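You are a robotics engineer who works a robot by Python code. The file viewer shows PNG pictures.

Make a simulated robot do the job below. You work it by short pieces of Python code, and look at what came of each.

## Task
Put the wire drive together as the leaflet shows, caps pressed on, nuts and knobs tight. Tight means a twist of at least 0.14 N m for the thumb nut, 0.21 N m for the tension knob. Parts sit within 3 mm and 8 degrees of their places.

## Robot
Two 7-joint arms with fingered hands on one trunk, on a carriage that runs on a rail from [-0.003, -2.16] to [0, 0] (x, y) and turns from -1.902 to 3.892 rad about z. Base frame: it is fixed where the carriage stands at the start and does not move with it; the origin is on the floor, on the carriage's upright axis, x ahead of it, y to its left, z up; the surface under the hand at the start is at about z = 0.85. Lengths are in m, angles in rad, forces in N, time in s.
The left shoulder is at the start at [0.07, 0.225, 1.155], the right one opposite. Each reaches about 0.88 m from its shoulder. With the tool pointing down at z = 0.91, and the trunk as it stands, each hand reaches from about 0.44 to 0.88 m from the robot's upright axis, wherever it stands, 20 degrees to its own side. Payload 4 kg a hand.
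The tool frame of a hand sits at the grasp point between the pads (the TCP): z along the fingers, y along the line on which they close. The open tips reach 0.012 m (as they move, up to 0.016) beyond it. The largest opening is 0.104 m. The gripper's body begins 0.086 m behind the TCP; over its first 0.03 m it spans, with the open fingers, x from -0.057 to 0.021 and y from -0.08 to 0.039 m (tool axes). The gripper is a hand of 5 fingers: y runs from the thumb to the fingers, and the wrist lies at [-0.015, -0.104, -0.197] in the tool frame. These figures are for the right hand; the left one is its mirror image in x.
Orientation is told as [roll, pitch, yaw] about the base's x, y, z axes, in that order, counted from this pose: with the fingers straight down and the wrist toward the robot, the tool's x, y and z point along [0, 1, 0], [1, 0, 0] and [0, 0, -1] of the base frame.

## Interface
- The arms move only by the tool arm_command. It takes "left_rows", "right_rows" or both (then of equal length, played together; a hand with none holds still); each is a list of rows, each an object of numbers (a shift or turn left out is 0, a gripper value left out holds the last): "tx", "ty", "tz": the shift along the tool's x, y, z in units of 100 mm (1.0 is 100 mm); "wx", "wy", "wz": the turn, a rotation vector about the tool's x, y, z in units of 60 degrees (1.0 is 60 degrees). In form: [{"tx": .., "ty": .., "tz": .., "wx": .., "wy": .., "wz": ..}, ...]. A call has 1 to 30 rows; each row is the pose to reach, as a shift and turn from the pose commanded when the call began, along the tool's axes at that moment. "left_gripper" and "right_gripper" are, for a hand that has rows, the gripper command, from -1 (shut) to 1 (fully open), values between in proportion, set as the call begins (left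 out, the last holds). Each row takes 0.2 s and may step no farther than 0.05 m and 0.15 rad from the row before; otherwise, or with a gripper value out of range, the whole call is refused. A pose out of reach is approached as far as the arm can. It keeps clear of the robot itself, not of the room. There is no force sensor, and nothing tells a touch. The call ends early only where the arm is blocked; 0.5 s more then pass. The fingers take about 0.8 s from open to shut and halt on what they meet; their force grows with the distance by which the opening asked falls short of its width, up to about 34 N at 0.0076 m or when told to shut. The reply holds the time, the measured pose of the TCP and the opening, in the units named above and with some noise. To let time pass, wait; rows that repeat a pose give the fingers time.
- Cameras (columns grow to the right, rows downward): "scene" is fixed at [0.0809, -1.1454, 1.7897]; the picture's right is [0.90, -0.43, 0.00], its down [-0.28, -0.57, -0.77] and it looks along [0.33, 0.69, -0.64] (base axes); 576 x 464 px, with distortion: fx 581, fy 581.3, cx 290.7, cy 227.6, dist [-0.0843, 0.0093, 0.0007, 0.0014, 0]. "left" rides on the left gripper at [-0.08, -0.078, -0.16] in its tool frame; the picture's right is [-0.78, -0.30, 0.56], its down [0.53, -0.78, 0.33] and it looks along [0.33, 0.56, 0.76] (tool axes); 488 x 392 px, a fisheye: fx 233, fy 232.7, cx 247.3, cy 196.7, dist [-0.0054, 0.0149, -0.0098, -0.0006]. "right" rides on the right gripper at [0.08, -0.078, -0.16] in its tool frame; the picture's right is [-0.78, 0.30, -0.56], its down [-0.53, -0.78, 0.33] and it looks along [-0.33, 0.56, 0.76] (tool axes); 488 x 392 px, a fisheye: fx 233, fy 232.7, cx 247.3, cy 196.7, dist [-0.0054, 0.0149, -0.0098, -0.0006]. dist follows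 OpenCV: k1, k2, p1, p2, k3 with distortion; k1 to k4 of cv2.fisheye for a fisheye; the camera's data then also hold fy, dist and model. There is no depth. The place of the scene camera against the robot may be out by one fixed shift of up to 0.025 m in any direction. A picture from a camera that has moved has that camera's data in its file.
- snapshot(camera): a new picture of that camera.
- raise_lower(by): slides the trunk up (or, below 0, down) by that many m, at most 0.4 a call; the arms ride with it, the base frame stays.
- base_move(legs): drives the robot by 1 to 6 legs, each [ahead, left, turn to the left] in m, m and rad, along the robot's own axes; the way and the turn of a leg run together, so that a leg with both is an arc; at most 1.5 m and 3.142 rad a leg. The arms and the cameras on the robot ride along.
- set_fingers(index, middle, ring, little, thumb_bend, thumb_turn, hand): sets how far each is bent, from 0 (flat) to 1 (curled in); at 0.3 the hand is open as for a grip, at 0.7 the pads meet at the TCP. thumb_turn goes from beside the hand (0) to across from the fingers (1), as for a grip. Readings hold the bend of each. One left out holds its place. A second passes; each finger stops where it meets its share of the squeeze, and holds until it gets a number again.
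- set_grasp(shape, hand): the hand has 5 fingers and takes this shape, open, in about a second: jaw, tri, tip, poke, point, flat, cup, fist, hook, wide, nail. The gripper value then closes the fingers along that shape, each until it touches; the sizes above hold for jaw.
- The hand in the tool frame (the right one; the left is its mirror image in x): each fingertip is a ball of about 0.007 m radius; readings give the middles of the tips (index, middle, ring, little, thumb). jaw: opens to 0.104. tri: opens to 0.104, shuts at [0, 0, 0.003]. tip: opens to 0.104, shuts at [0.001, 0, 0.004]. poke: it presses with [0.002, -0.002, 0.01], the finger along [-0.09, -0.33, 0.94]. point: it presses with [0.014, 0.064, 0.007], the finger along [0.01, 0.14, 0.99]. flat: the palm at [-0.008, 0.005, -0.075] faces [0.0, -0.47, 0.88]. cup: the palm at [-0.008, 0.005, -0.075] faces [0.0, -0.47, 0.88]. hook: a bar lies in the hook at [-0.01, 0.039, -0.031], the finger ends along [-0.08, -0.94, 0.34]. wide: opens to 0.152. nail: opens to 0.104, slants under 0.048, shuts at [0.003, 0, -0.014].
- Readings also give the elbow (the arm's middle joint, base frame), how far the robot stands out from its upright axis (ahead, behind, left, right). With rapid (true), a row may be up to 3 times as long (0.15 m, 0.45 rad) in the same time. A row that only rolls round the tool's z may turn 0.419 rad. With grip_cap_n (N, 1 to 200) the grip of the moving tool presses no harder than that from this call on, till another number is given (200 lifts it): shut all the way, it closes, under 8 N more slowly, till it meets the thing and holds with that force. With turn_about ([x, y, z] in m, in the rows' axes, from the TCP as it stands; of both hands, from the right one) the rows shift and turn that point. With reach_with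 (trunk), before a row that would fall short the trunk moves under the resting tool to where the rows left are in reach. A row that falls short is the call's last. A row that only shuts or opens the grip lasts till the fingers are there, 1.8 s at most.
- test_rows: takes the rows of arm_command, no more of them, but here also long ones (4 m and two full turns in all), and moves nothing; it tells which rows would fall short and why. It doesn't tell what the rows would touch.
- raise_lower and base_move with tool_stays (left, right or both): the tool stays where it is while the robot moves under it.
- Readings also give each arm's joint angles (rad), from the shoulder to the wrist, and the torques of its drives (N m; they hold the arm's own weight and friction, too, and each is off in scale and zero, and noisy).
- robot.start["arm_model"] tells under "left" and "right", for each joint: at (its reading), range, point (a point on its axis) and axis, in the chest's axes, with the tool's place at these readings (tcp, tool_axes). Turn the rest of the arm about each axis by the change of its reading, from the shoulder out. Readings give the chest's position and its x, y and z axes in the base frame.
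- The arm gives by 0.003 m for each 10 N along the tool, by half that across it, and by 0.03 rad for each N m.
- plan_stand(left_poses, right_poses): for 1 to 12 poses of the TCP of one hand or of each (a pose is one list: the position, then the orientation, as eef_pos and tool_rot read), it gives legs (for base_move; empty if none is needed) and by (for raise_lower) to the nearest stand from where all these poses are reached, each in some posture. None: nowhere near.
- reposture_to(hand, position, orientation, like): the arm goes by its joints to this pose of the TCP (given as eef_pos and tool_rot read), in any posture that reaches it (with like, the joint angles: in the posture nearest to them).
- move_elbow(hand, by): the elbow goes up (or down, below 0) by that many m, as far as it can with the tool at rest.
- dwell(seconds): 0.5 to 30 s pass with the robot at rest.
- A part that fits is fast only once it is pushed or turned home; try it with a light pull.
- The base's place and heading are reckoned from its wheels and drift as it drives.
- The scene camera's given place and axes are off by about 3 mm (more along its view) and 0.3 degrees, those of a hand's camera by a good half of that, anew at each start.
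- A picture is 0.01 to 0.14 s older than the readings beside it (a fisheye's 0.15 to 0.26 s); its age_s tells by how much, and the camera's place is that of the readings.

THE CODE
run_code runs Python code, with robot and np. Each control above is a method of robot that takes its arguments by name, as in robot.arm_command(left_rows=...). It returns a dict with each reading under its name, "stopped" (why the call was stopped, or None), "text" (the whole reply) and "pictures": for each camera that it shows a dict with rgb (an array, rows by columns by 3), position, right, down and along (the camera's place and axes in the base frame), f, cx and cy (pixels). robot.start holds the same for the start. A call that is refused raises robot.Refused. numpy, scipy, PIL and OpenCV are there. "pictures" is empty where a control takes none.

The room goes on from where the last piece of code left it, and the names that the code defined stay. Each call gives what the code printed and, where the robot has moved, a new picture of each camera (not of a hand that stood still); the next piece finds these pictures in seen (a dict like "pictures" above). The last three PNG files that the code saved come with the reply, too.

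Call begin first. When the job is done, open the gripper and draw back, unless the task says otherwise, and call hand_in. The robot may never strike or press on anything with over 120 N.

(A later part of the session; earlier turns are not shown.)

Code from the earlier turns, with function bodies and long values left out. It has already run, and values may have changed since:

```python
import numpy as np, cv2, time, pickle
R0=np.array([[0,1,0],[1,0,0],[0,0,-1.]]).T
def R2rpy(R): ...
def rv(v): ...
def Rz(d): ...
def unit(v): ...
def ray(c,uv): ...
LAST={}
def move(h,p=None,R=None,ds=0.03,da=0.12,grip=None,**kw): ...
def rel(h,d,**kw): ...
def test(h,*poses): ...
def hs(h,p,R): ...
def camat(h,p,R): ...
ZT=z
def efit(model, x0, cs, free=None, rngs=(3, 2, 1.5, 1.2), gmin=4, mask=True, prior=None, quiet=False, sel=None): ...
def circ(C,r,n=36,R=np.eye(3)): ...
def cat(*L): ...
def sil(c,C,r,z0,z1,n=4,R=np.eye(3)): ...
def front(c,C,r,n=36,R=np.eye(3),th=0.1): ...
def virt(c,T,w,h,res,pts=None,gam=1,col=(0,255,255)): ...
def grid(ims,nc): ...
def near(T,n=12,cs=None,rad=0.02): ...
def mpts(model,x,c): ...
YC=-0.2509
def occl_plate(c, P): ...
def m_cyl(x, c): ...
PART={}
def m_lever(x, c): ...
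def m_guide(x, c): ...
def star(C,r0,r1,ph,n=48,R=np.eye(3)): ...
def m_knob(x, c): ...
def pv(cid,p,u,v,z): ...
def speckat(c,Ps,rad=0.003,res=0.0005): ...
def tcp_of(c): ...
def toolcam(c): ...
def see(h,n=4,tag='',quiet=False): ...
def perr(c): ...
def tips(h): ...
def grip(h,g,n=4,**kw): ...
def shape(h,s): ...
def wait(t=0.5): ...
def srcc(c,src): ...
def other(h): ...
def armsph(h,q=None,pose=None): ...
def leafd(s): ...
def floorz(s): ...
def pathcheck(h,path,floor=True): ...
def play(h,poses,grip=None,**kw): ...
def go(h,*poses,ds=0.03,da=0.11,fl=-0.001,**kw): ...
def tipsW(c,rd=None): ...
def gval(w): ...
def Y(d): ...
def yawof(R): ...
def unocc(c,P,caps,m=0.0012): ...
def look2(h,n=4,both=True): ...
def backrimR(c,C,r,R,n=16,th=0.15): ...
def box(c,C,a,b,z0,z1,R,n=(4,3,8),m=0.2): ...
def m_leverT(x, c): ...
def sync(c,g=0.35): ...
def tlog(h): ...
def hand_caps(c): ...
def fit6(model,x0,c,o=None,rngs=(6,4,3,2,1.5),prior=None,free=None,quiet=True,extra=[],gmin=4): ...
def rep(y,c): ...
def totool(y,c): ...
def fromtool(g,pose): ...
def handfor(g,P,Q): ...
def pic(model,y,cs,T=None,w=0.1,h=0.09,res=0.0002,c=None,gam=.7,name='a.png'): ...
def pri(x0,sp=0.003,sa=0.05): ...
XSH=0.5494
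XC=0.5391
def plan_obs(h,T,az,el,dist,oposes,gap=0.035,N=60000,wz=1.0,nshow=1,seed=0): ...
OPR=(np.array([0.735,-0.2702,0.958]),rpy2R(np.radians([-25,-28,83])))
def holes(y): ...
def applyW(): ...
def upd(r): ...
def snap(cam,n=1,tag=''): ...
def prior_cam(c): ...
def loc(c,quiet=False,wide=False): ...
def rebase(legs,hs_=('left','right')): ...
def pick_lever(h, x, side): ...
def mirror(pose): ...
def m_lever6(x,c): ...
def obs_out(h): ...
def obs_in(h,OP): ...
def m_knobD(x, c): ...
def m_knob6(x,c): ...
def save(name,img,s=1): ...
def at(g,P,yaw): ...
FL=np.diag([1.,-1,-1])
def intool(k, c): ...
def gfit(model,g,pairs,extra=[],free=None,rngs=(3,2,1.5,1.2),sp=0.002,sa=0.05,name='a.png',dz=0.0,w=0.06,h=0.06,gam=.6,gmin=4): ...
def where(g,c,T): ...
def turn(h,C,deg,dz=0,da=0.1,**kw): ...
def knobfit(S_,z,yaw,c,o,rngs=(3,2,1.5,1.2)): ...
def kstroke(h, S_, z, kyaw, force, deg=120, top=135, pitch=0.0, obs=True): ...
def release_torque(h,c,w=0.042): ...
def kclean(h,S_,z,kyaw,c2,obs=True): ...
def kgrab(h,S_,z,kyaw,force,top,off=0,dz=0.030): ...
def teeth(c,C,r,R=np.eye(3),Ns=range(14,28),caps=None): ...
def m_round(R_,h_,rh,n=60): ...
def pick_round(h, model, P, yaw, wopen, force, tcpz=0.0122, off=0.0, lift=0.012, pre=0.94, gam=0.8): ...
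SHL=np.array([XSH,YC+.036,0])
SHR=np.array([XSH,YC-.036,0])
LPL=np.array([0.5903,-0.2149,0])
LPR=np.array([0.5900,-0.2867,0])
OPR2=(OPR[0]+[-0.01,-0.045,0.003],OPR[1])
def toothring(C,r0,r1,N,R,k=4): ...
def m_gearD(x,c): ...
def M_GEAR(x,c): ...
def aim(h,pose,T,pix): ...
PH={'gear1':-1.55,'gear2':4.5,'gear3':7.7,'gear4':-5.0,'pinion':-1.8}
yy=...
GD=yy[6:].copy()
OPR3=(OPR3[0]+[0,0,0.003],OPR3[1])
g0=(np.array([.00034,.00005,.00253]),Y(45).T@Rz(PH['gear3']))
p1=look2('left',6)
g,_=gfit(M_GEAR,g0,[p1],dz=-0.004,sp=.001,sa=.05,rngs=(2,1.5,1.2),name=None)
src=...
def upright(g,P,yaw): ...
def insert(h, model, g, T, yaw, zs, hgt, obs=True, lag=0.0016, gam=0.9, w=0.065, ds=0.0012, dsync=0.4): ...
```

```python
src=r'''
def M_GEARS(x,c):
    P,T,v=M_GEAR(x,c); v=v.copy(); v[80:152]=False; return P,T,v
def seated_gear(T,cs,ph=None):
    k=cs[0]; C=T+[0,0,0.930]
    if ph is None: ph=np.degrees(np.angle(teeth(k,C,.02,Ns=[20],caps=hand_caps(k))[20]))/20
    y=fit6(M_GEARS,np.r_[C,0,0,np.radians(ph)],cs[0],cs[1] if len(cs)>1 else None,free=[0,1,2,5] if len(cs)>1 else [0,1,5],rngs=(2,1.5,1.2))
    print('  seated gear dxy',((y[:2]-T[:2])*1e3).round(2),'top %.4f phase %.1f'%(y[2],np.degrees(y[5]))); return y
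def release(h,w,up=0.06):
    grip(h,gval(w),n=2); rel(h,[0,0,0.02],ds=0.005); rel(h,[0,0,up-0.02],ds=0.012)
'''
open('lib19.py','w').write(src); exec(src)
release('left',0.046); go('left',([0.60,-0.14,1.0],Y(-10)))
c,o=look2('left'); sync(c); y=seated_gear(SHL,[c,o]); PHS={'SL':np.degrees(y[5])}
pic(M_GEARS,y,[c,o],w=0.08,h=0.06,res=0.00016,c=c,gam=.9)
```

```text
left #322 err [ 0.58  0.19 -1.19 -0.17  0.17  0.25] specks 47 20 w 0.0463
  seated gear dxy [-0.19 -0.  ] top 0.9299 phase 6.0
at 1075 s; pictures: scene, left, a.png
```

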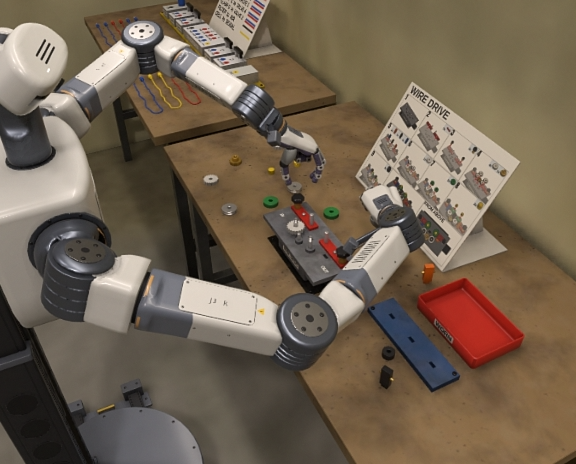

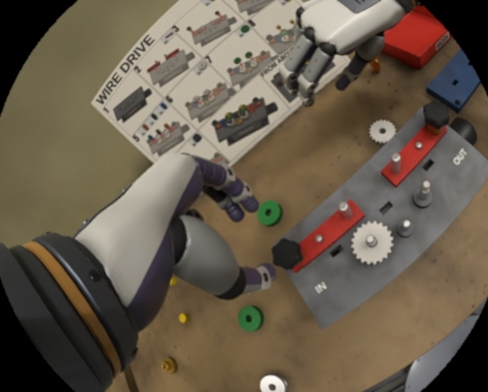

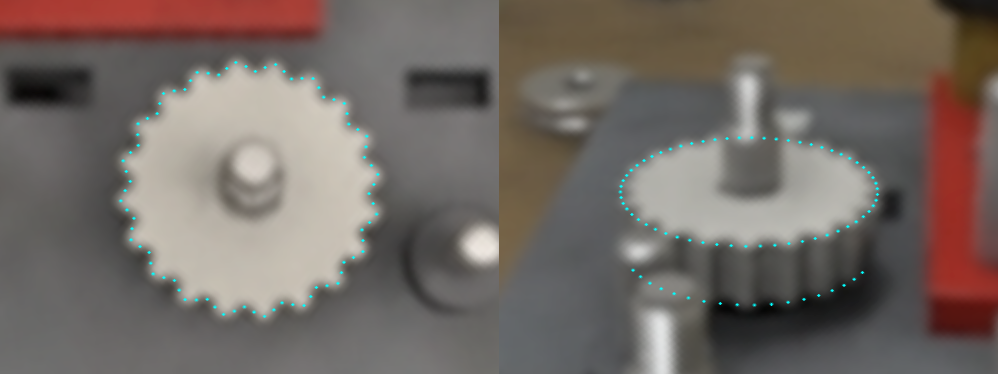

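```python
src=r'''
def pick_round(h,model,P,yaw,wopen,force,tcpz=0.0122,off=0.0,lift=0.012,pre=0.94,gam=.8,ph=0.0,spin=False):
    P=np.array(P[:3],float); Rg=Y(yaw); p=np.r_[P[:2],0]; fr=[0,1,5] if spin else [0,1]
    grip(h,gval(wopen),n=1)
    go(h,(p+[0,0,1.0],Rg)); move(h,p+[0,0,pre],ds=0.02); move(h,p+[0,0,0.89],ds=0.012)
    c,_=look2(h,both=False); sync(c,0.6)
    y=fit6(model,np.r_[P,0,0,np.radians(ph)],c,free=fr,rngs=(3,2,1.5)); print('  found',(y[:2]-P[:2])*1e3); assert np.linalg.norm(y[:2]-P[:2])<0.002
    gp=np.r_[(y[:2]+P[:2])/2,0]+Rg[:,1]*off
    move(h,gp+[0,0,ZT+tcpz+0.004],ds=0.008); move(h,gp+[0,0,ZT+tcpz],ds=0.002)
    grip(h,-1,n=1,grip_cap_n=force); wait(1.5); tlog(h)
    c1,_=look2(h,both=False); y1=fit6(model,y,c1,free=fr,rngs=(4,3,2,1.5)); rep(y1,c1); g=totool(y1,c1)
    rel(h,[0,0,lift],ds=0.003); c2,_=look2(h,both=False); tlog(h)
    x0=fromtool(g,tcp_of(c2)); y2=fit6(model,x0,c2,free=fr,rngs=(3,2,1.5)); rep(y2,c2)
    save('b.png',grid([virt(k,tcp_of(k)[0]+tcp_of(k)[1]@g[0],0.07,0.06,0.0002,mpts(model,yy,k)[::2],gam=gam) for k,yy in((c1,y1),(c2,y2))],2))
    assert np.linalg.norm(totool(y2,c2)[0]-g[0])<0.0015 and LAST[h+'_gripper_width']>0.008,'slipped'
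    return totool(y2,c2),c2
def meshyaw(g,yaw,phase,N):
    Q=Y(yaw)@g[1]; a=np.degrees(np.arctan2(Q[1,0],Q[0,0])); per=360/N
    return yaw+((phase-a+per/2)%per-per/2)
'''
open('lib20.py','w').write(src); exec(src)
go('left',([0.52,0.08,1.02],Y(-10)))
g,c=pick_round('left',M_GEAR,PART['gear1'],-10,0.054,8,ph=PH['gear1'],spin=True)
rel('left',[0,0,0.11],ds=0.01)
go('left',(LPL+[0,0,0.995],Y(-55)),ds=0.02,da=0.07); move('left',LPL+[0,0,0.969],ds=0.008)
p1=look2('left',6); sync(p1[0],0.5)
g,_=gfit(M_GEAR,g,[p1],sp=.001,sa=.05,rngs=(3,2,1.5,1.2),name=None)
yw=meshyaw(g,-55,9-PHS['SL'],20); print(yw)
pic(M_GEAR,fromtool(g,tcp_of(p1[0])),p1,w=0.07,h=0.06,res=0.00016,c=p1[0],gam=.9)
```

```text
left #324 err [-0.21 -0.26  0.54 -0.12  0.11  0.14] specks 39  w 0.0532
  found [0.2788 0.0027]
  t 1086.7 w 32.5 [[-8.6, 22.8, 3.5], [8.9, 23.3, 3.7], [0.1, -24.9, 2.6]]
  left #325 err [-0.23 -0.52  0.44 -0.08 -0.07  0.07] specks 35  w 0.0325
  part [0.4695 0.153  0.8599] up deg [ 0. -0.] yaw -2.5 in tool [0.73 1.34 2.9 ]
  left #326 err [ 0.47 -0.36  0.26 -0.03 -0.    0.08] specks 38  w 0.0326
  t 1089.0 w 32.6 [[-8.6, 22.8, 3.5], [8.9, 23.3, 3.7], [0.1, -24.9, 2.6]]
  part [0.4703 0.1531 0.8717] up deg [ 0.1 -0. ] yaw -2.5 in tool [0.61 1.41 2.9 ]
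  left #327 err [-0.12  0.04 -0.71  0.17 -0.08  0.15] specks 72 20 w 0.0313
  g [0.53 0.84 2.19] up(tool x,y) deg [-1.2 -0.5] spin 82.5 []
-58.480907881735654
at 1099 s; pictures: scene, left, b.png, a.png
```

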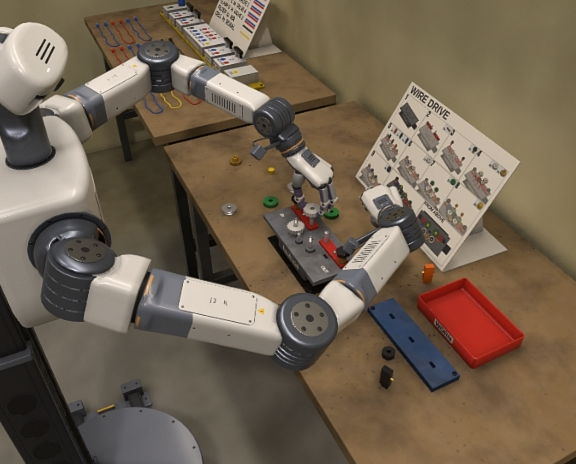

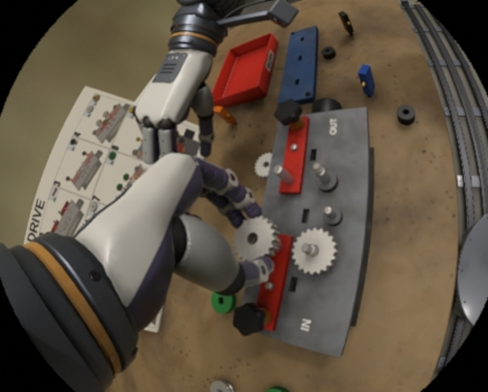

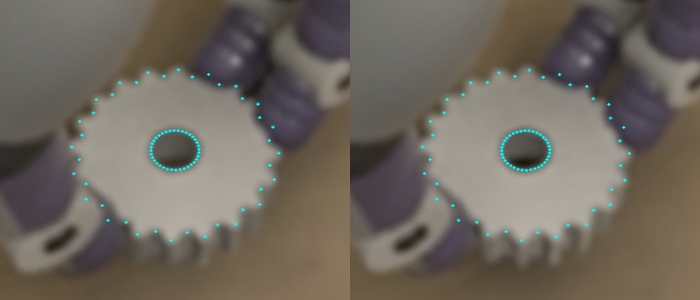

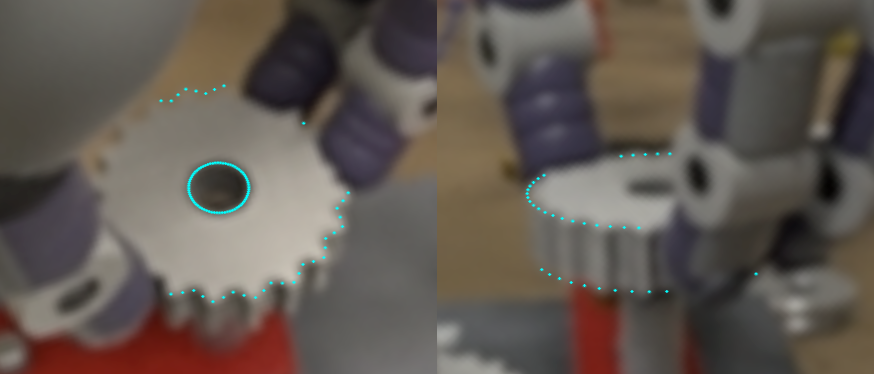

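```python
ok,y,c,o=insert('left',M_GEAR,g,LPL,yw,(0.951,0.946),0.010)
if ok: ok,y,c,o=insert('left',M_GEARS,g,LPL,yw,(0.940,0.932,0.926,0.9212),0.010)
```

```text
left #329 err [-0.63  0.09 -0.   -0.17  0.01  0.04] specks 63 21 w 0.0313
   z 0.9510: underside 0.9511 dxy [-0.63  0.11] tilt [-0.  -0.1] yaw -50.9
  left #331 err [-0.46 -0.1  -0.66 -0.17  0.03  0.03] specks 64 20 w 0.0313
   z 0.9460: underside 0.9453 dxy [-0.36 -0.11] tilt [-0.3 -0.2] yaw -50.8
  left #333 err [-0.69 -0.22 -0.25 -0.17  0.    0.04] specks 66 22 w 0.0309
   z 0.9400: underside 0.9397 dxy [-0.97 -0.18] tilt [ 1.5 -0.8] yaw -50.9
  left #335 err [-0.5  -0.21 -0.19 -0.19  0.01  0.03] specks 63 21 w 0.0309
   z 0.9320: underside 0.9318 dxy [-0.86 -0.22] tilt [ 1.4 -0.8] yaw -50.9
  left #337 err [-0.71 -0.16 -0.1  -0.19  0.03  0.03] specks 61 20 w 0.0309
   z 0.9260: underside 0.9254 dxy [-0.71 -0.47] tilt [1.  0.5] yaw -51.3
  left #339 err [-0.59 -0.24  0.07 -0.2  -0.    0.03] specks 60 20 w 0.0309
   z 0.9212: underside 0.9213 dxy [-0.03 -0.62] tilt [-1.  -0.1] yaw -52.2
at 1111 s; pictures: scene, left, a.png
```

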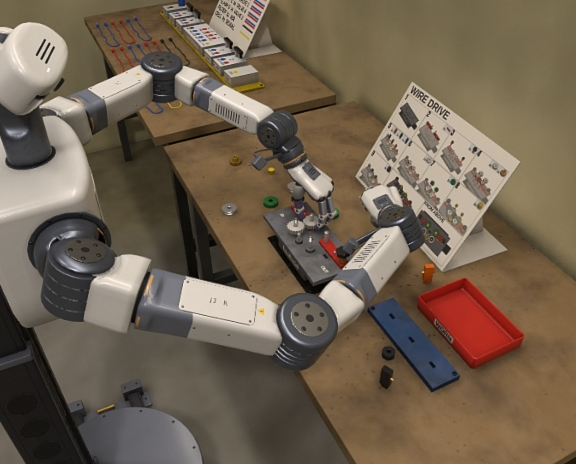

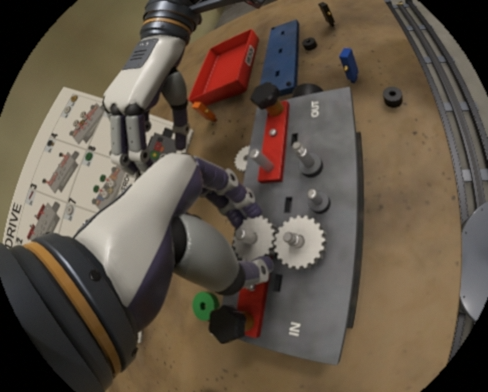

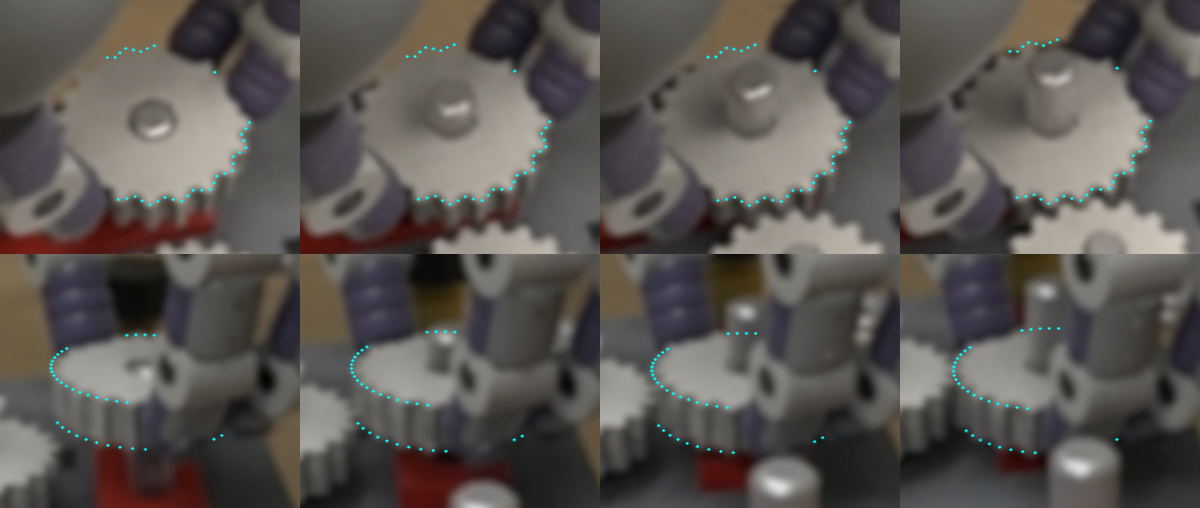

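```python
release('left',0.045); go('left',([0.60,-0.14,1.0],Y(-10)))
c,o=look2('left'); sync(c)
for n,T in(('SL',SHL),('VL',LPL)): y=seated_gear(T,[c,o]); PHS[n]=np.degrees(y[5])
pic(M_GEARS,y,[c,o],T=y[:3]-[.02,0,0],w=0.1,h=0.1,res=0.00022,c=c,gam=.9)
go('left',([0.60,0.08,1.08],R0))
obs_out('right')
print(test('right',(PART['gear4'][:3]+[0,0,.14],Y(88)),(PART['gear4'][:3],Y(88))).split('\n')[0])
g,c=pick_round('right',M_GEAR,PART['gear4'],88,0.054,8,ph=PH['gear4'],spin=True)
```

```text
left #341 err [-0.36 -0.62 -0.26 -0.19 -0.09 -0.09] specks 48 21 w 0.0436
  seated gear dxy [-0.28 -0.02] top 0.9300 phase 6.0
  seated gear dxy [-0.4  -0.18] top 0.9301 phase 2.7
every row is in reach
  right #343 err [ 0.06  0.98  0.02 -0.02  0.25  0.06] specks 35  w 0.0529
  found [-0.0426  0.1548]
  t 1137.3 w 32.2 [[9.5, 23.4, 3.6], [-8.8, 22.1, 3.9], [-0.1, -25.4, 3.1]]
  right #344 err [ 0.51  0.06  0.31 -0.01  0.07 -0.  ] specks 21  w 0.0317
  part [ 0.666  -0.3407  0.8601] up deg [ 0. -0.] yaw -5.1 in tool [ 1.14 -0.55  2.57]
  right #345 err [ 0.59 -0.12 -0.13 -0.    0.06  0.  ] specks 23  w 0.0317
  t 1139.6 w 31.7 [[8.9, 22.6, 4.1], [-8.0, 22.6, 3.5], [-0.1, -25.4, 3.1]]
  part [ 0.6659 -0.341   0.8717] up deg [-0. -0.] yaw -5.0 in tool [ 1.29 -0.7   2.57]
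at 1140 s; pictures: scene, right, left, a.png, b.png
```

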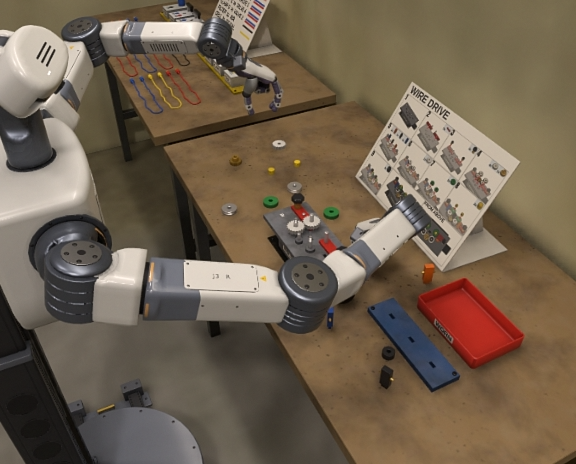

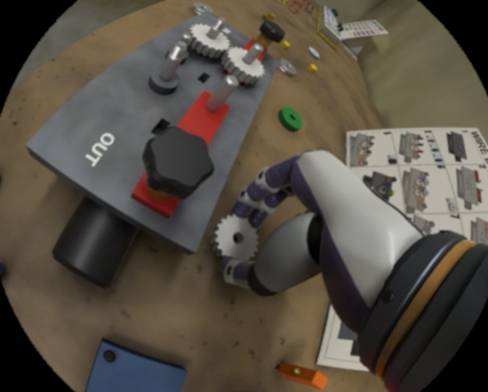

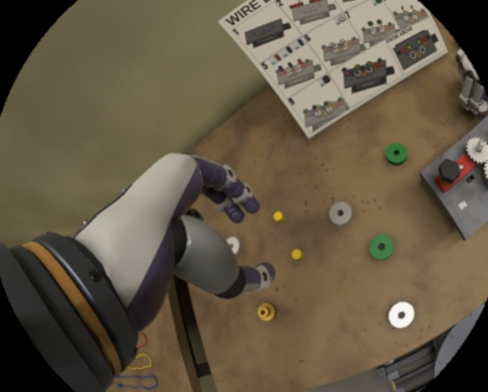

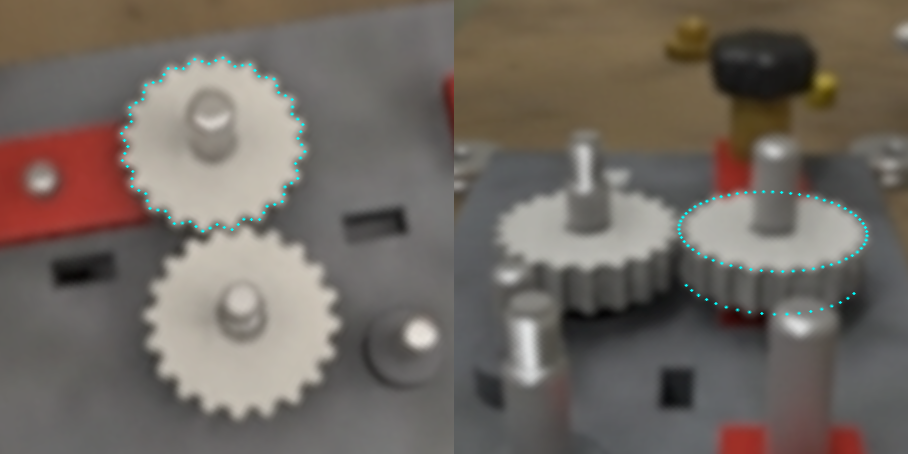

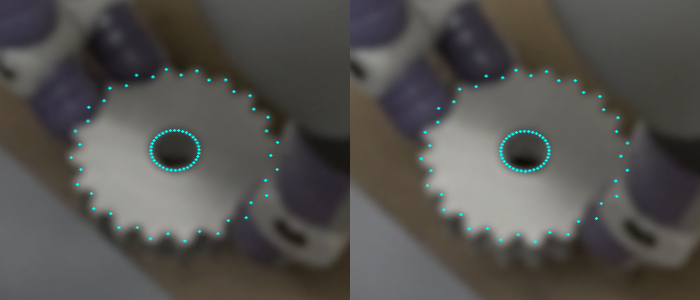

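```python
rel('right',[0,0,0.125],ds=0.01)
go('right',(SHR+[0,0,0.995],Y(45)),ds=0.02,da=0.07); move('right',SHR+[0,0,0.972],ds=0.008)
OPL4=mirror(OPR3); obs_in('left',OPL4)
p1=look2('right',6); sync(p1[0],0.5)
g,_=gfit(M_GEAR,g,[p1],sp=.001,sa=.05,rngs=(3,2,1.5,1.2),name=None)
yw=meshyaw(g,47,PHS['SL']-3.8,20); print(yw)
if yw<41: yw=45
ok,y,c,o=insert('right',M_GEAR,g,SHR,yw,(0.953,0.942),0.010)
if ok: ok,y,c,o=insert('right',M_GEARS,g,SHR,yw,(0.936,0.929,0.9212),0.010)
```

```text
right #346 err [ 0.46 -0.34 -0.23 -0.19 -0.03  0.03] specks 42 25 w 0.0329
  g [ 0.85 -0.34  2.86] up(tool x,y) deg [ 0.4 -0.7] spin -176.6 []
41.63818312149831
  right #348 err [ 0.22 -0.13 -0.3   0.05 -0.12 -0.15] specks 41 27 w 0.0333
   z 0.9530: underside 0.9531 dxy [-0.32 -0.25] tilt [ 0.6 -1.2] yaw -51.7
  right #350 err [ 0.34  0.13 -0.38  0.06 -0.1  -0.13] specks 38 27 w 0.0333
   z 0.9420: underside 0.9421 dxy [-0.02  0.03] tilt [-0.4 -1.2] yaw -51.8
  right #352 err [ 0.33  0.12  0.33  0.05 -0.09 -0.13] specks 48 24 w 0.0333
   z 0.9360: underside 0.9370 dxy [-0.11  0.05] tilt [ 0.1 -1.2] yaw -51.5
  right #354 err [ 0.46  0.16  0.33  0.06 -0.12 -0.13] specks 46 26 w 0.0333
   z 0.9290: underside 0.9299 dxy [ 0.08 -0.02] tilt [-0. -1.] yaw -51.7
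  right #356 err [ 0.08  0.49  0.12  0.05 -0.09 -0.13] specks 42 25 w 0.0333
   z 0.9212: underside 0.9215 dxy [-0.03  0.28] tilt [-0.4 -0.8] yaw -51.7
at 1163 s; pictures: scene, right, left, a.png
```

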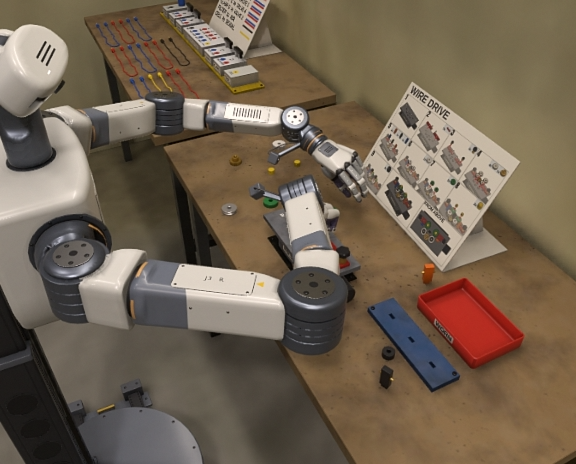

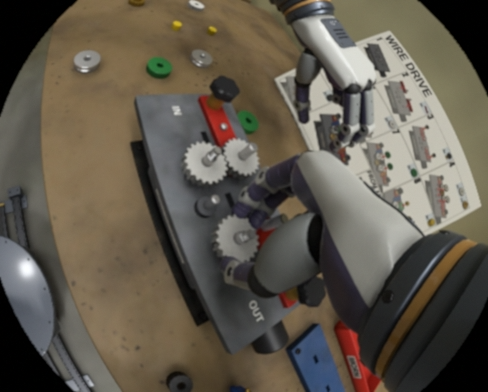

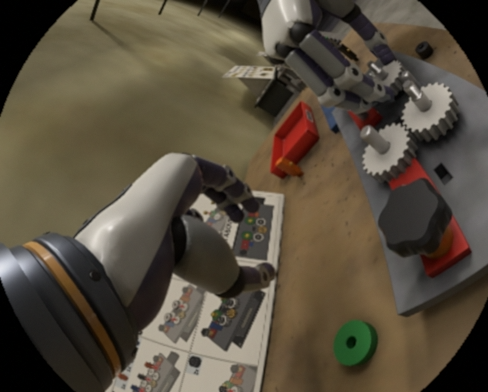

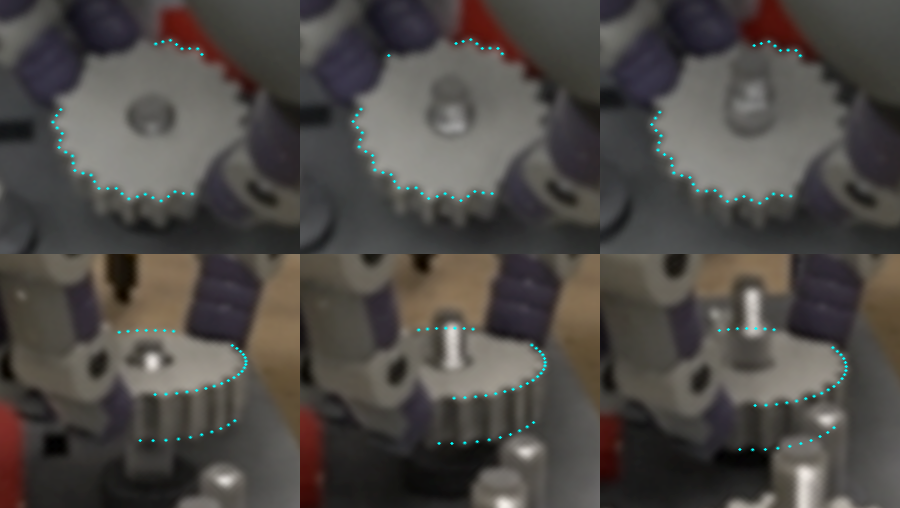

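```python
release('right',0.043); go('right',([0.60,-0.36,1.0],Y(10)))
c,o=look2('right'); sync(c); y=seated_gear(SHR,[c,o]); PHS['SR']=np.degrees(y[5])
go('right',([0.60,-0.58,1.08],R0)); obs_out('left')
yp=(PH['gear2']-56-(9-PHS['SR'])+9)%18-9; print(yp)
g,c=pick_round('left',M_GEAR,PART['gear2'],yp,0.054,8,ph=PH['gear2'],spin=True)
rel('left',[0,0,0.125],ds=0.01)
go('left',([0.62,-0.05,1.0],Y(-30)),(LPR+[0,0,1.0],Y(-56)),ds=0.025,da=0.07); move('left',LPR+[0,0,0.969],ds=0.008)
OPR5=(OPR3[0]+[0.0,-0.06,0.012],OPR3[1]); obs_in('right',OPR5)
p1=look2('left',6); sync(p1[0],0.5)
g,_=gfit(M_GEAR,g,[p1],sp=.001,sa=.05,rngs=(3,2,1.5,1.2),name=None)
yw=meshyaw(g,-56,9-PHS['SR'],20); print(yw)
pic(M_GEAR,fromtool(g,tcp_of(p1[0])),p1,w=0.07,h=0.06,res=0.00016,c=p1[0],gam=.9)
```

```text
right #358 err [-0.01 -0.65 -0.5   0.11 -0.07  0.13] specks 78 25 w 0.0432
  seated gear dxy [-0.49  0.25] top 0.9297 phase 2.5
-3.9910901930044034
  left #360 err [ 1.24 -0.56 -0.58 -0.17  0.23 -0.14] specks 41  w 0.0525
  found [ 0.2488 -0.0343]
  t 1187.2 w 31.6 [[-8.9, 21.9, 4.4], [9.0, 20.3, 4.4], [-0.1, -25.5, 3.3]]
  left #361 err [ 1.06 -0.52  0.89 -0.06  0.11 -0.05] specks 35  w 0.0316
  part [0.7195 0.2377 0.8601] up deg [0. 0.] yaw 5.6 in tool [ 0.47 -0.49  3.19]
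  left #362 err [ 0.74 -0.11  0.41 -0.06  0.1  -0.05] specks 41  w 0.0316
  t 1189.6 w 31.6 [[-8.9, 21.9, 4.4], [9.0, 20.3, 4.4], [-0.1, -25.5, 3.3]]
  part [0.7192 0.2382 0.8716] up deg [-0. -0.] yaw 5.6 in tool [ 0.5  -0.45  3.19]
  left #363 err [-1.46  0.14 -1.24  0.16  0.   -0.26] specks 56 30 w 0.0315
  g [ 0.63 -0.4   3.18] up(tool x,y) deg [ 1.9 -1.6] spin 80.4 []
-57.158086598459015
at 1205 s; pictures: scene, right, left, b.png, a.png
```

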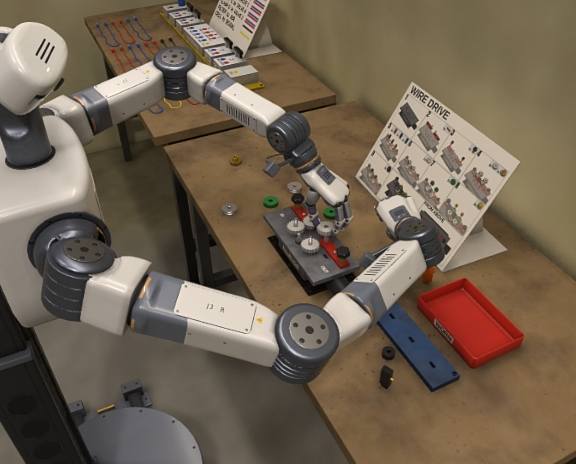

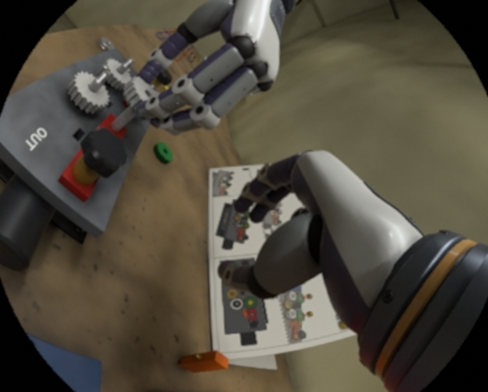

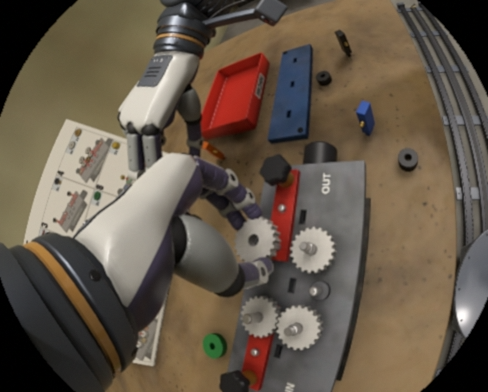

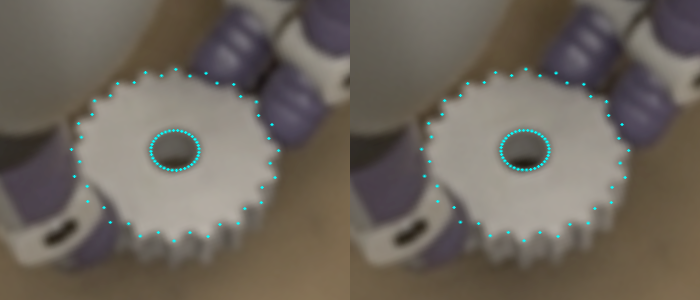

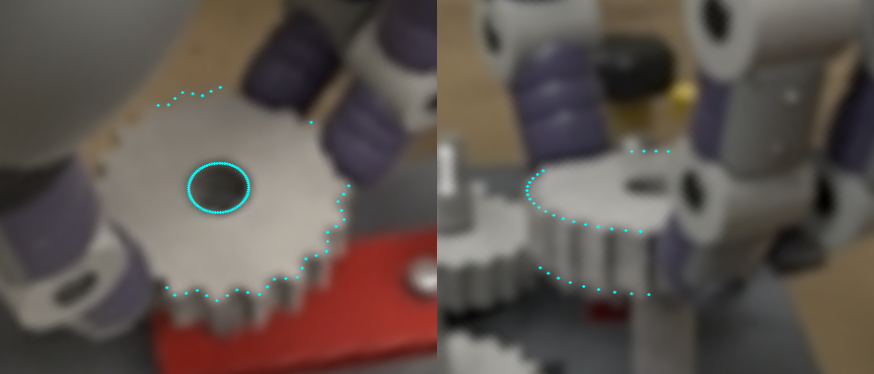

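```python
ok,y,c,o=insert('left',M_GEAR,g,LPR,yw,(0.953,),0.010); sync(c,0.7)
ok,y,c,o=insert('left',M_GEAR,g,LPR,yw,(0.9505,0.946),0.010)
if ok: ok,y,c,o=insert('left',M_GEARS,g,LPR,yw,(0.940,0.932,0.926,0.9212),0.010)
```

```text
left #365 err [-0.25  0.22 -0.51  0.06  0.13 -0.11] specks 54 30 w 0.0315
   z 0.9530: underside 0.9526 dxy [-0.22  0.29] tilt [-0.5 -0.2] yaw -47.5
  left #367 err [-0.27  0.04 -0.3   0.05  0.14 -0.12] specks 55 30 w 0.0315
   z 0.9505: underside 0.9504 dxy [-0.39  0.12] tilt [ 0.  -0.6] yaw -47.7
  left #369 err [-0.3   0.13 -0.58  0.04  0.13 -0.1 ] specks 55 31 w 0.0315
   z 0.9460: underside 0.9460 dxy [-0.86  0.25] tilt [ 0.5 -0.5] yaw -47.5
  left #371 err [-0.25  0.07 -0.3   0.03  0.09 -0.12] specks 59 29 w 0.0315
   z 0.9400: underside 0.9395 dxy [-0.28  0.01] tilt [ 0.5 -0.5] yaw -47.9
  left #373 err [ 0.03 -0.02  0.11  0.05  0.14 -0.13] specks 54 31 w 0.0315
   z 0.9320: underside 0.9321 dxy [-0.47 -0.12] tilt [ 1.6 -0.4] yaw -48.1
  left #375 err [-0.35  0.18 -0.39  0.03  0.11 -0.13] specks 54 30 w 0.0315
   z 0.9260: underside 0.9256 dxy [-0.42  0.01] tilt [ 0.4 -0.3] yaw -48.3
  left #377 err [ 0.07  0.37 -0.3   0.04  0.13 -0.12] specks 52 31 w 0.0311
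   z 0.9212: underside 0.9205 dxy [-0.8  -0.24] tilt [2.1 0.7] yaw -47.7
at 1218 s; pictures: scene, left, a.png
```

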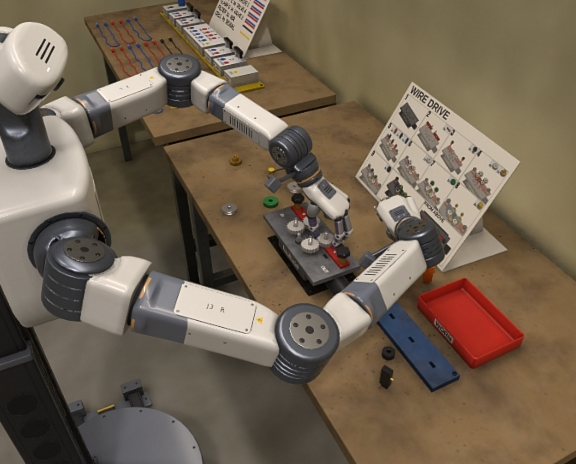

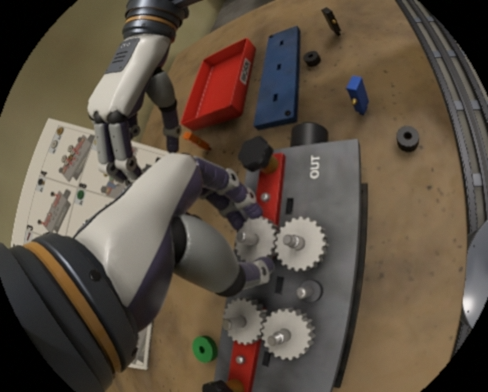

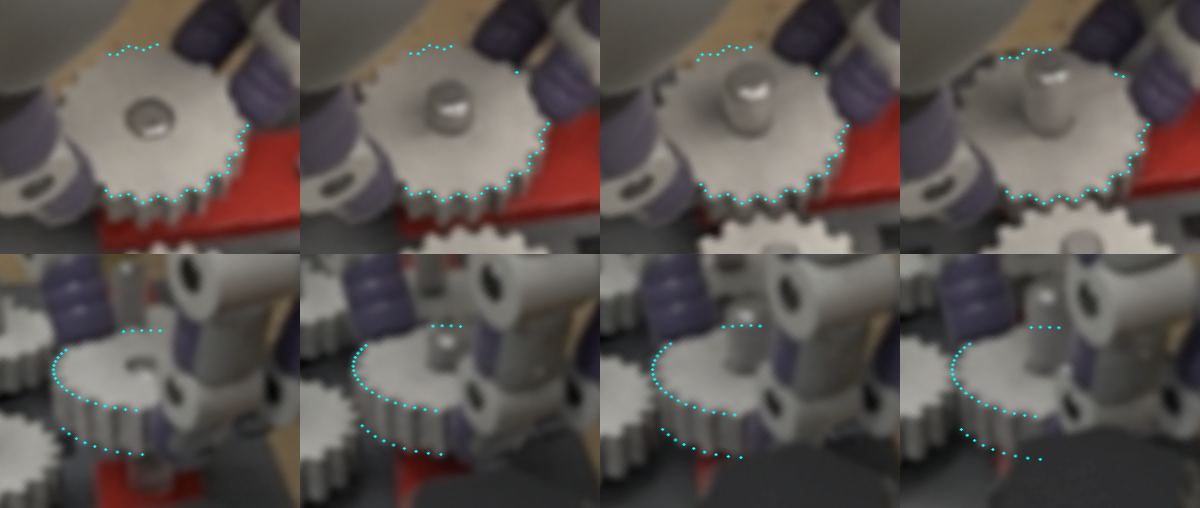

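```python
release('left',0.044); go('left',([0.60,-0.16,1.0],Y(-10)))
c,o=look2('left'); sync(c)
for n,T in(('SL',SHL),('VL',LPL),('SR',SHR),('VR',LPR)): y=seated_gear(T,[c,o]); PHS[n]=np.degrees(y[5])
def m_pinD(x,c): # top of hub centre, rotvec, rhub, rhole, zface, r0, r1
    R=rv(x[3:6]); C=x[:3]; el=unit(c['position']-C)@R[:,2]; F=C-R[:,2]*x[8]
    P,T,u=toothring(F,x[9],x[10],17,R); H=circ(C,x[7],48,R); d=c['position']-P; d/=np.linalg.norm(d,axis=1)[:,None]
    q=P+d*(x[8]/(d@R[:,2]))[:,None]*np.array([.33,.66,1])[:,None,None]-C; q=q-(q@R[:,2])[...,None]*R[:,2]; free=(np.linalg.norm(q,axis=2)>x[6]+.0015).all(0)
    B=front(c,C-R[:,2]*(x[8]+.01),x[9]+.0006,40,R,th=0.3); S_=sil(c,C,x[6],-x[8],0,4,R); S2=sil(c,C,x[9]+.0008,-x[8]-.01,-x[8],4,R)
    return cat((P,T,free&(el>0.6)),H[:2]+(np.full(48,el>0.42),),circ(C,x[6],30,R)[:2],(B[0],B[1],B[2]&(el<=0.6)),(S_[0],S_[1],S_[2]&(el<.6)),(S2[0],S2[1],S2[2]&(el<.6)))
cs=near(PART['pinion'][:3],8)
yy=efit(m_pinD,np.r_[PART['pinion'][:3],0,0,np.radians(-1.8),.0098,.0043,.0115,.0162,.0008],cs,[0,1,2,5,6,7,8,9,10],rngs=(2,1.5,1.2,1.2)); PD=yy[6:].copy(); PINP=yy[:6].copy()
def M_PIN(x,c): return m_pinD(np.r_[x[:6],PD],c)
save('a.png',grid([virt(k,yy[:3]-[0,0,.01],0.05,0.05,0.00018,mpts(M_PIN,yy,k),gam=.8) for k in cs],4))
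pL=(74-(180-20*(-106-PHS['SL']))/17); pR=(286-(180-20*(106-PHS['SR']))/17); per=360/17; print(pL%per,pR%per)
```

```text
left #379 err [-0.91  0.05  0.06 -0.08 -0.21  0.04] specks 49 30 w 0.0441
  seated gear dxy [-0.3  -0.11] top 0.9299 phase 6.0
  seated gear dxy [-0.36 -0.24] top 0.9300 phase 2.6
  seated gear dxy [-0.3   0.43] top 0.9297 phase 2.5
  seated gear dxy [-0.41  0.43] top 0.9298 phase 5.9
  fit [ 0.5658  0.2111  0.8716  0.      0.     -0.032   0.0097  0.0044  0.0114  0.0168  0.0006] n 1033 views 8 mad 0.15
16.345741572327867 16.031196194368782
at 1224 s; pictures: scene, left, a.png
```

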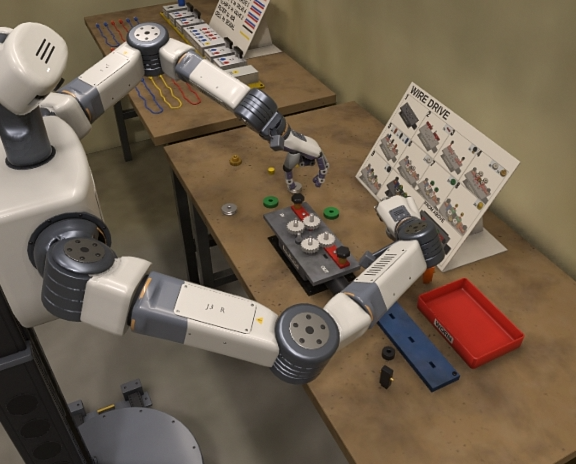

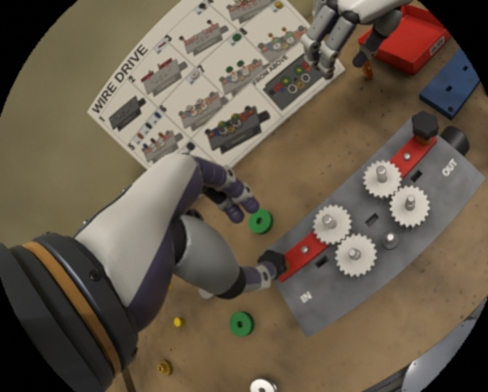

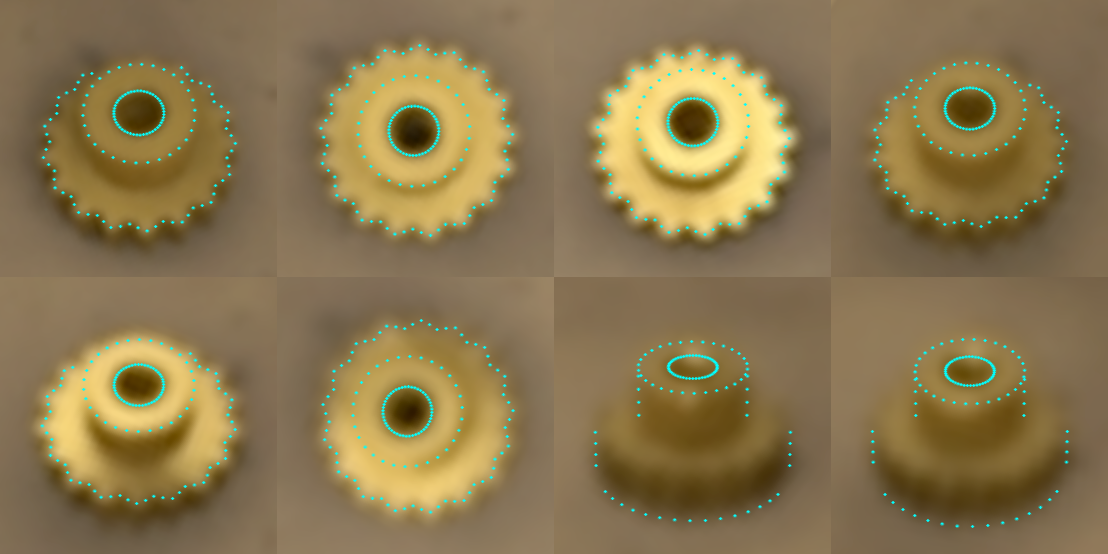

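```python
SHC=np.array([0.5389,YC,0])
go('left',([0.58,0.10,1.02],Y(0)))
g,c=pick_round('left',M_PIN,PINP,3,0.034,8,tcpz=0.0225,off=-0.001,ph=-1.8,spin=True,pre=0.95)
rel('left',[0,0,0.125],ds=0.01)
go('left',(SHC+[0,0,1.005],Y(0)),ds=0.025,da=0.07); move('left',SHC+[0,0,0.972],ds=0.008)
OPR6=aim('right',(OPR5[0]+[-0.02,0.01,0.0],OPR5[1]),SHC+[0,0,0.945],(118,66)); go('right',OPR6)
p1=look2('left',6); sync(p1[0],0.6)
g,_=gfit(M_PIN,g,[p1],sp=.001,sa=.05,rngs=(3,2,1.5,1.2),name=None)
yw=meshyaw(g,0,16.2,17); print(yw)
pic(M_PIN,fromtool(g,tcp_of(p1[0])),p1,T=fromtool(g,tcp_of(p1[0]))[:3]-[0,0,.01],w=0.06,h=0.06,res=0.00013,c=p1[0],gam=.8)
```

```text
left #381 err [-0.43 -1.13  0.04 -0.24 -0.23 -0.2 ] specks 47  w 0.0335
  found [-0.0849 -0.101 ]
  t 1236.9 w 11.1 [[-9.0, 14.4, 3.6], [8.8, 13.3, 3.6], [-0.1, -14.4, 2.9]]
  left #382 err [-0.32  0.35  0.39 -0.11 -0.08 -0.08] specks 47  w 0.0111
  part [0.5667 0.2106 0.8716] up deg [0. 0.] yaw 1.4 in tool [-0.77  2.22  1.46]
  left #383 err [-0.27  0.38  0.24 -0.14 -0.09 -0.06] specks 47  w 0.0096
  t 1239.4 w 9.6 [[-9.0, 14.4, 3.6], [7.7, 12.6, 3.8], [1.2, -14.4, 3.3]]
  part [0.5665 0.2105 0.8834] up deg [-0.  0.] yaw -2.0 in tool [-0.95  1.92  1.46]
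  left #384 err [ 0.51 -0.67 -1.38  0.06 -0.29  0.48] specks 61 32 w 0.0093
  g [-0.62  2.46  2.23] up(tool x,y) deg [3.8 1.5] spin 94.1 []
-0.871921531056385
at 1250 s; pictures: scene, right, left, b.png, a.png
```

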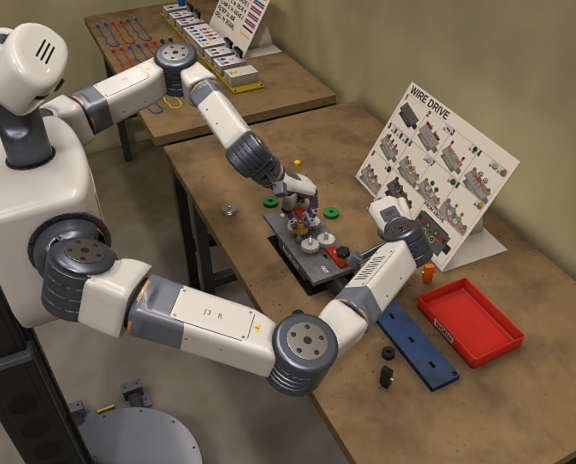

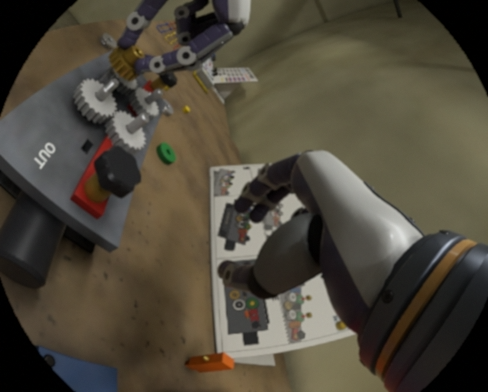

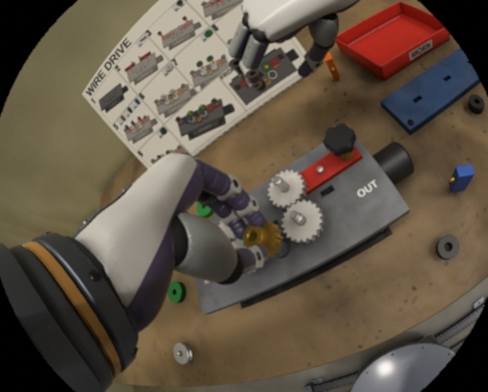

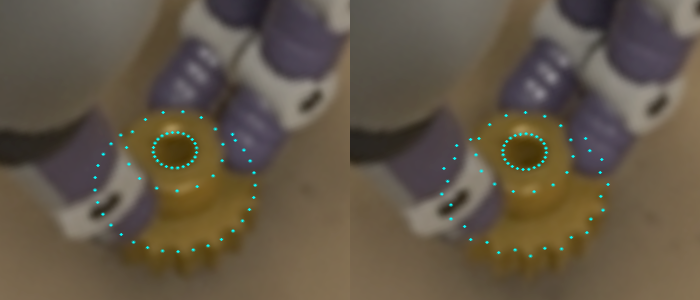

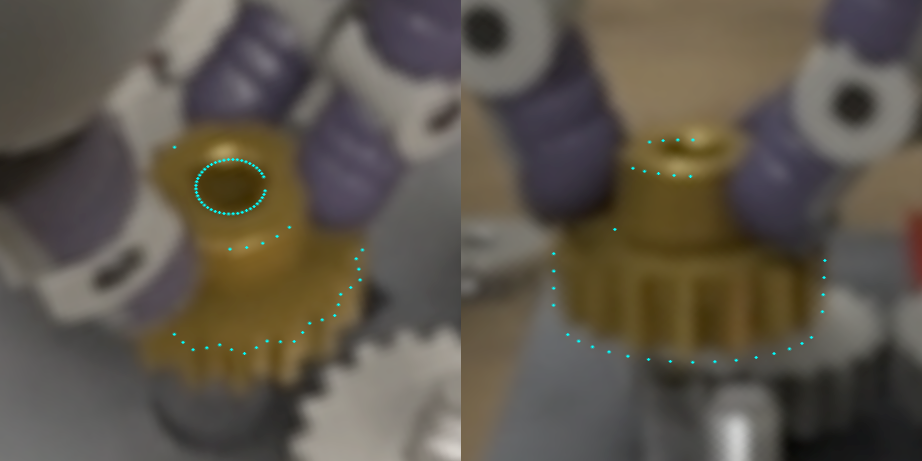

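```python
src=r'''
def chroma(k,lum=0.25):
    if k is None: return None
    k=dict(k); f=k['rgb'].astype(np.float32); L=f.mean(-1,keepdims=True)
    k['_f']=np.ascontiguousarray((f-L)*2.0+L*lum); return k
'''
open('lib21.py','w').write(src); exec(src)
def M_PIN2(x,c):
    P,T,v=M_PIN(x,c); v=v.copy(); el=unit(c['position']-x[:3])@rv(x[3:6])[:,2]
    R=rv(x[3:6]); Pt,Tt,u=circ(x[:3],PD[0],30,R); back=(u*(c['position']-Pt)).sum(1)<0.0
    v[116:146]&=back; v[:68]&=((P[:68]-x[:3])@unit((c['position']-x[:3])*[1,1,0])<0.006)
    return P,T,v
g0=(np.array([-0.0009,0.0019,0.0012]),FL@Rz(-94.1))
g0=(g0[0],rv([0,0,0])@FL@rv([0,0,-np.arctan2(g[1][1,0],g[1][0,0])]))
pc=(chroma(p1[0],0.5),chroma(p1[1]))
g,_=gfit(M_PIN2,g0,[pc],sp=.001,sa=.04,rngs=(3,2,1.5,1.2),name=None)
yy=fromtool(g,tcp_of(p1[0]))
pic(M_PIN2,yy,p1,T=yy[:3]-[0,0,.01],w=0.06,h=0.06,res=0.00011,c=p1[0],gam=.7)
```

```text
g [-1.31  1.72  0.32] up(tool x,y) deg [ 1.6 -0.9] spin 83.9 []
at 1250 s; pictures: a.png
```

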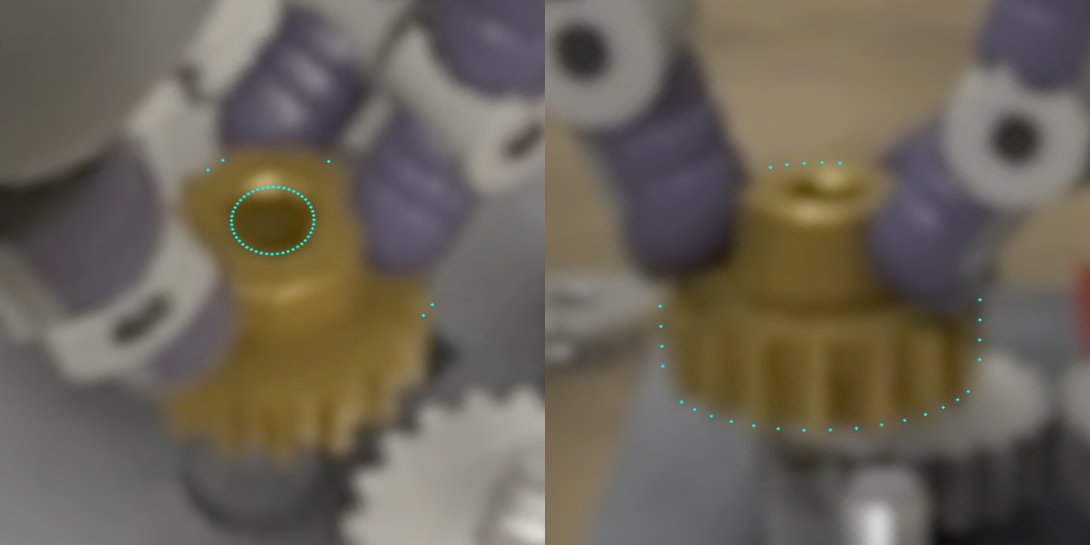

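```python
move('left',SHC+[0,0,0.985],ds=0.008); p2=look2('left',8); sync(p2[0],0.4)
move('left',SHC+[0,0,0.985],Y(-70),da=0.08); p3=look2('left',8)
def M_PIN3(x,c):
    P,T,v=M_PIN2(x,c); R=rv(x[3:6]); el=unit(c['position']-x[:3])@R[:,2]
    Pb,Tb,u=toothring(x[:3]-R[:,2]*0.0214,PD[3],PD[4],17,R); d=c['position']-Pb
    return cat((P,T,v),(Pb,Tb,((u*d).sum(1)>0.3*np.linalg.norm(d,axis=1))&(el>0.6)))
g0=(np.array([-0.001,0.0019,0.0009]),FL@Rz(-95))
g,_=gfit(M_PIN3,g0,[(chroma(a,0.5),chroma(b)) for a,b in(p2,p3)],sp=.001,sa=.04,rngs=(3,2,1.5,1.2),dz=-.01,w=.05,h=.05,gam=.7)
```

```text
left #386 err [ 0.42  0.13 -1.36  0.23  0.22  0.16] specks 64 30 w 0.0093
  left #388 err [ 0.99  0.68  0.33  0.13  0.09 -0.29] specks 46 30 w 0.0106
  g [-0.91  2.03  0.63] up(tool x,y) deg [0.9 0.1] spin 95.5 []
at 1255 s; pictures: scene, left, a.png
```

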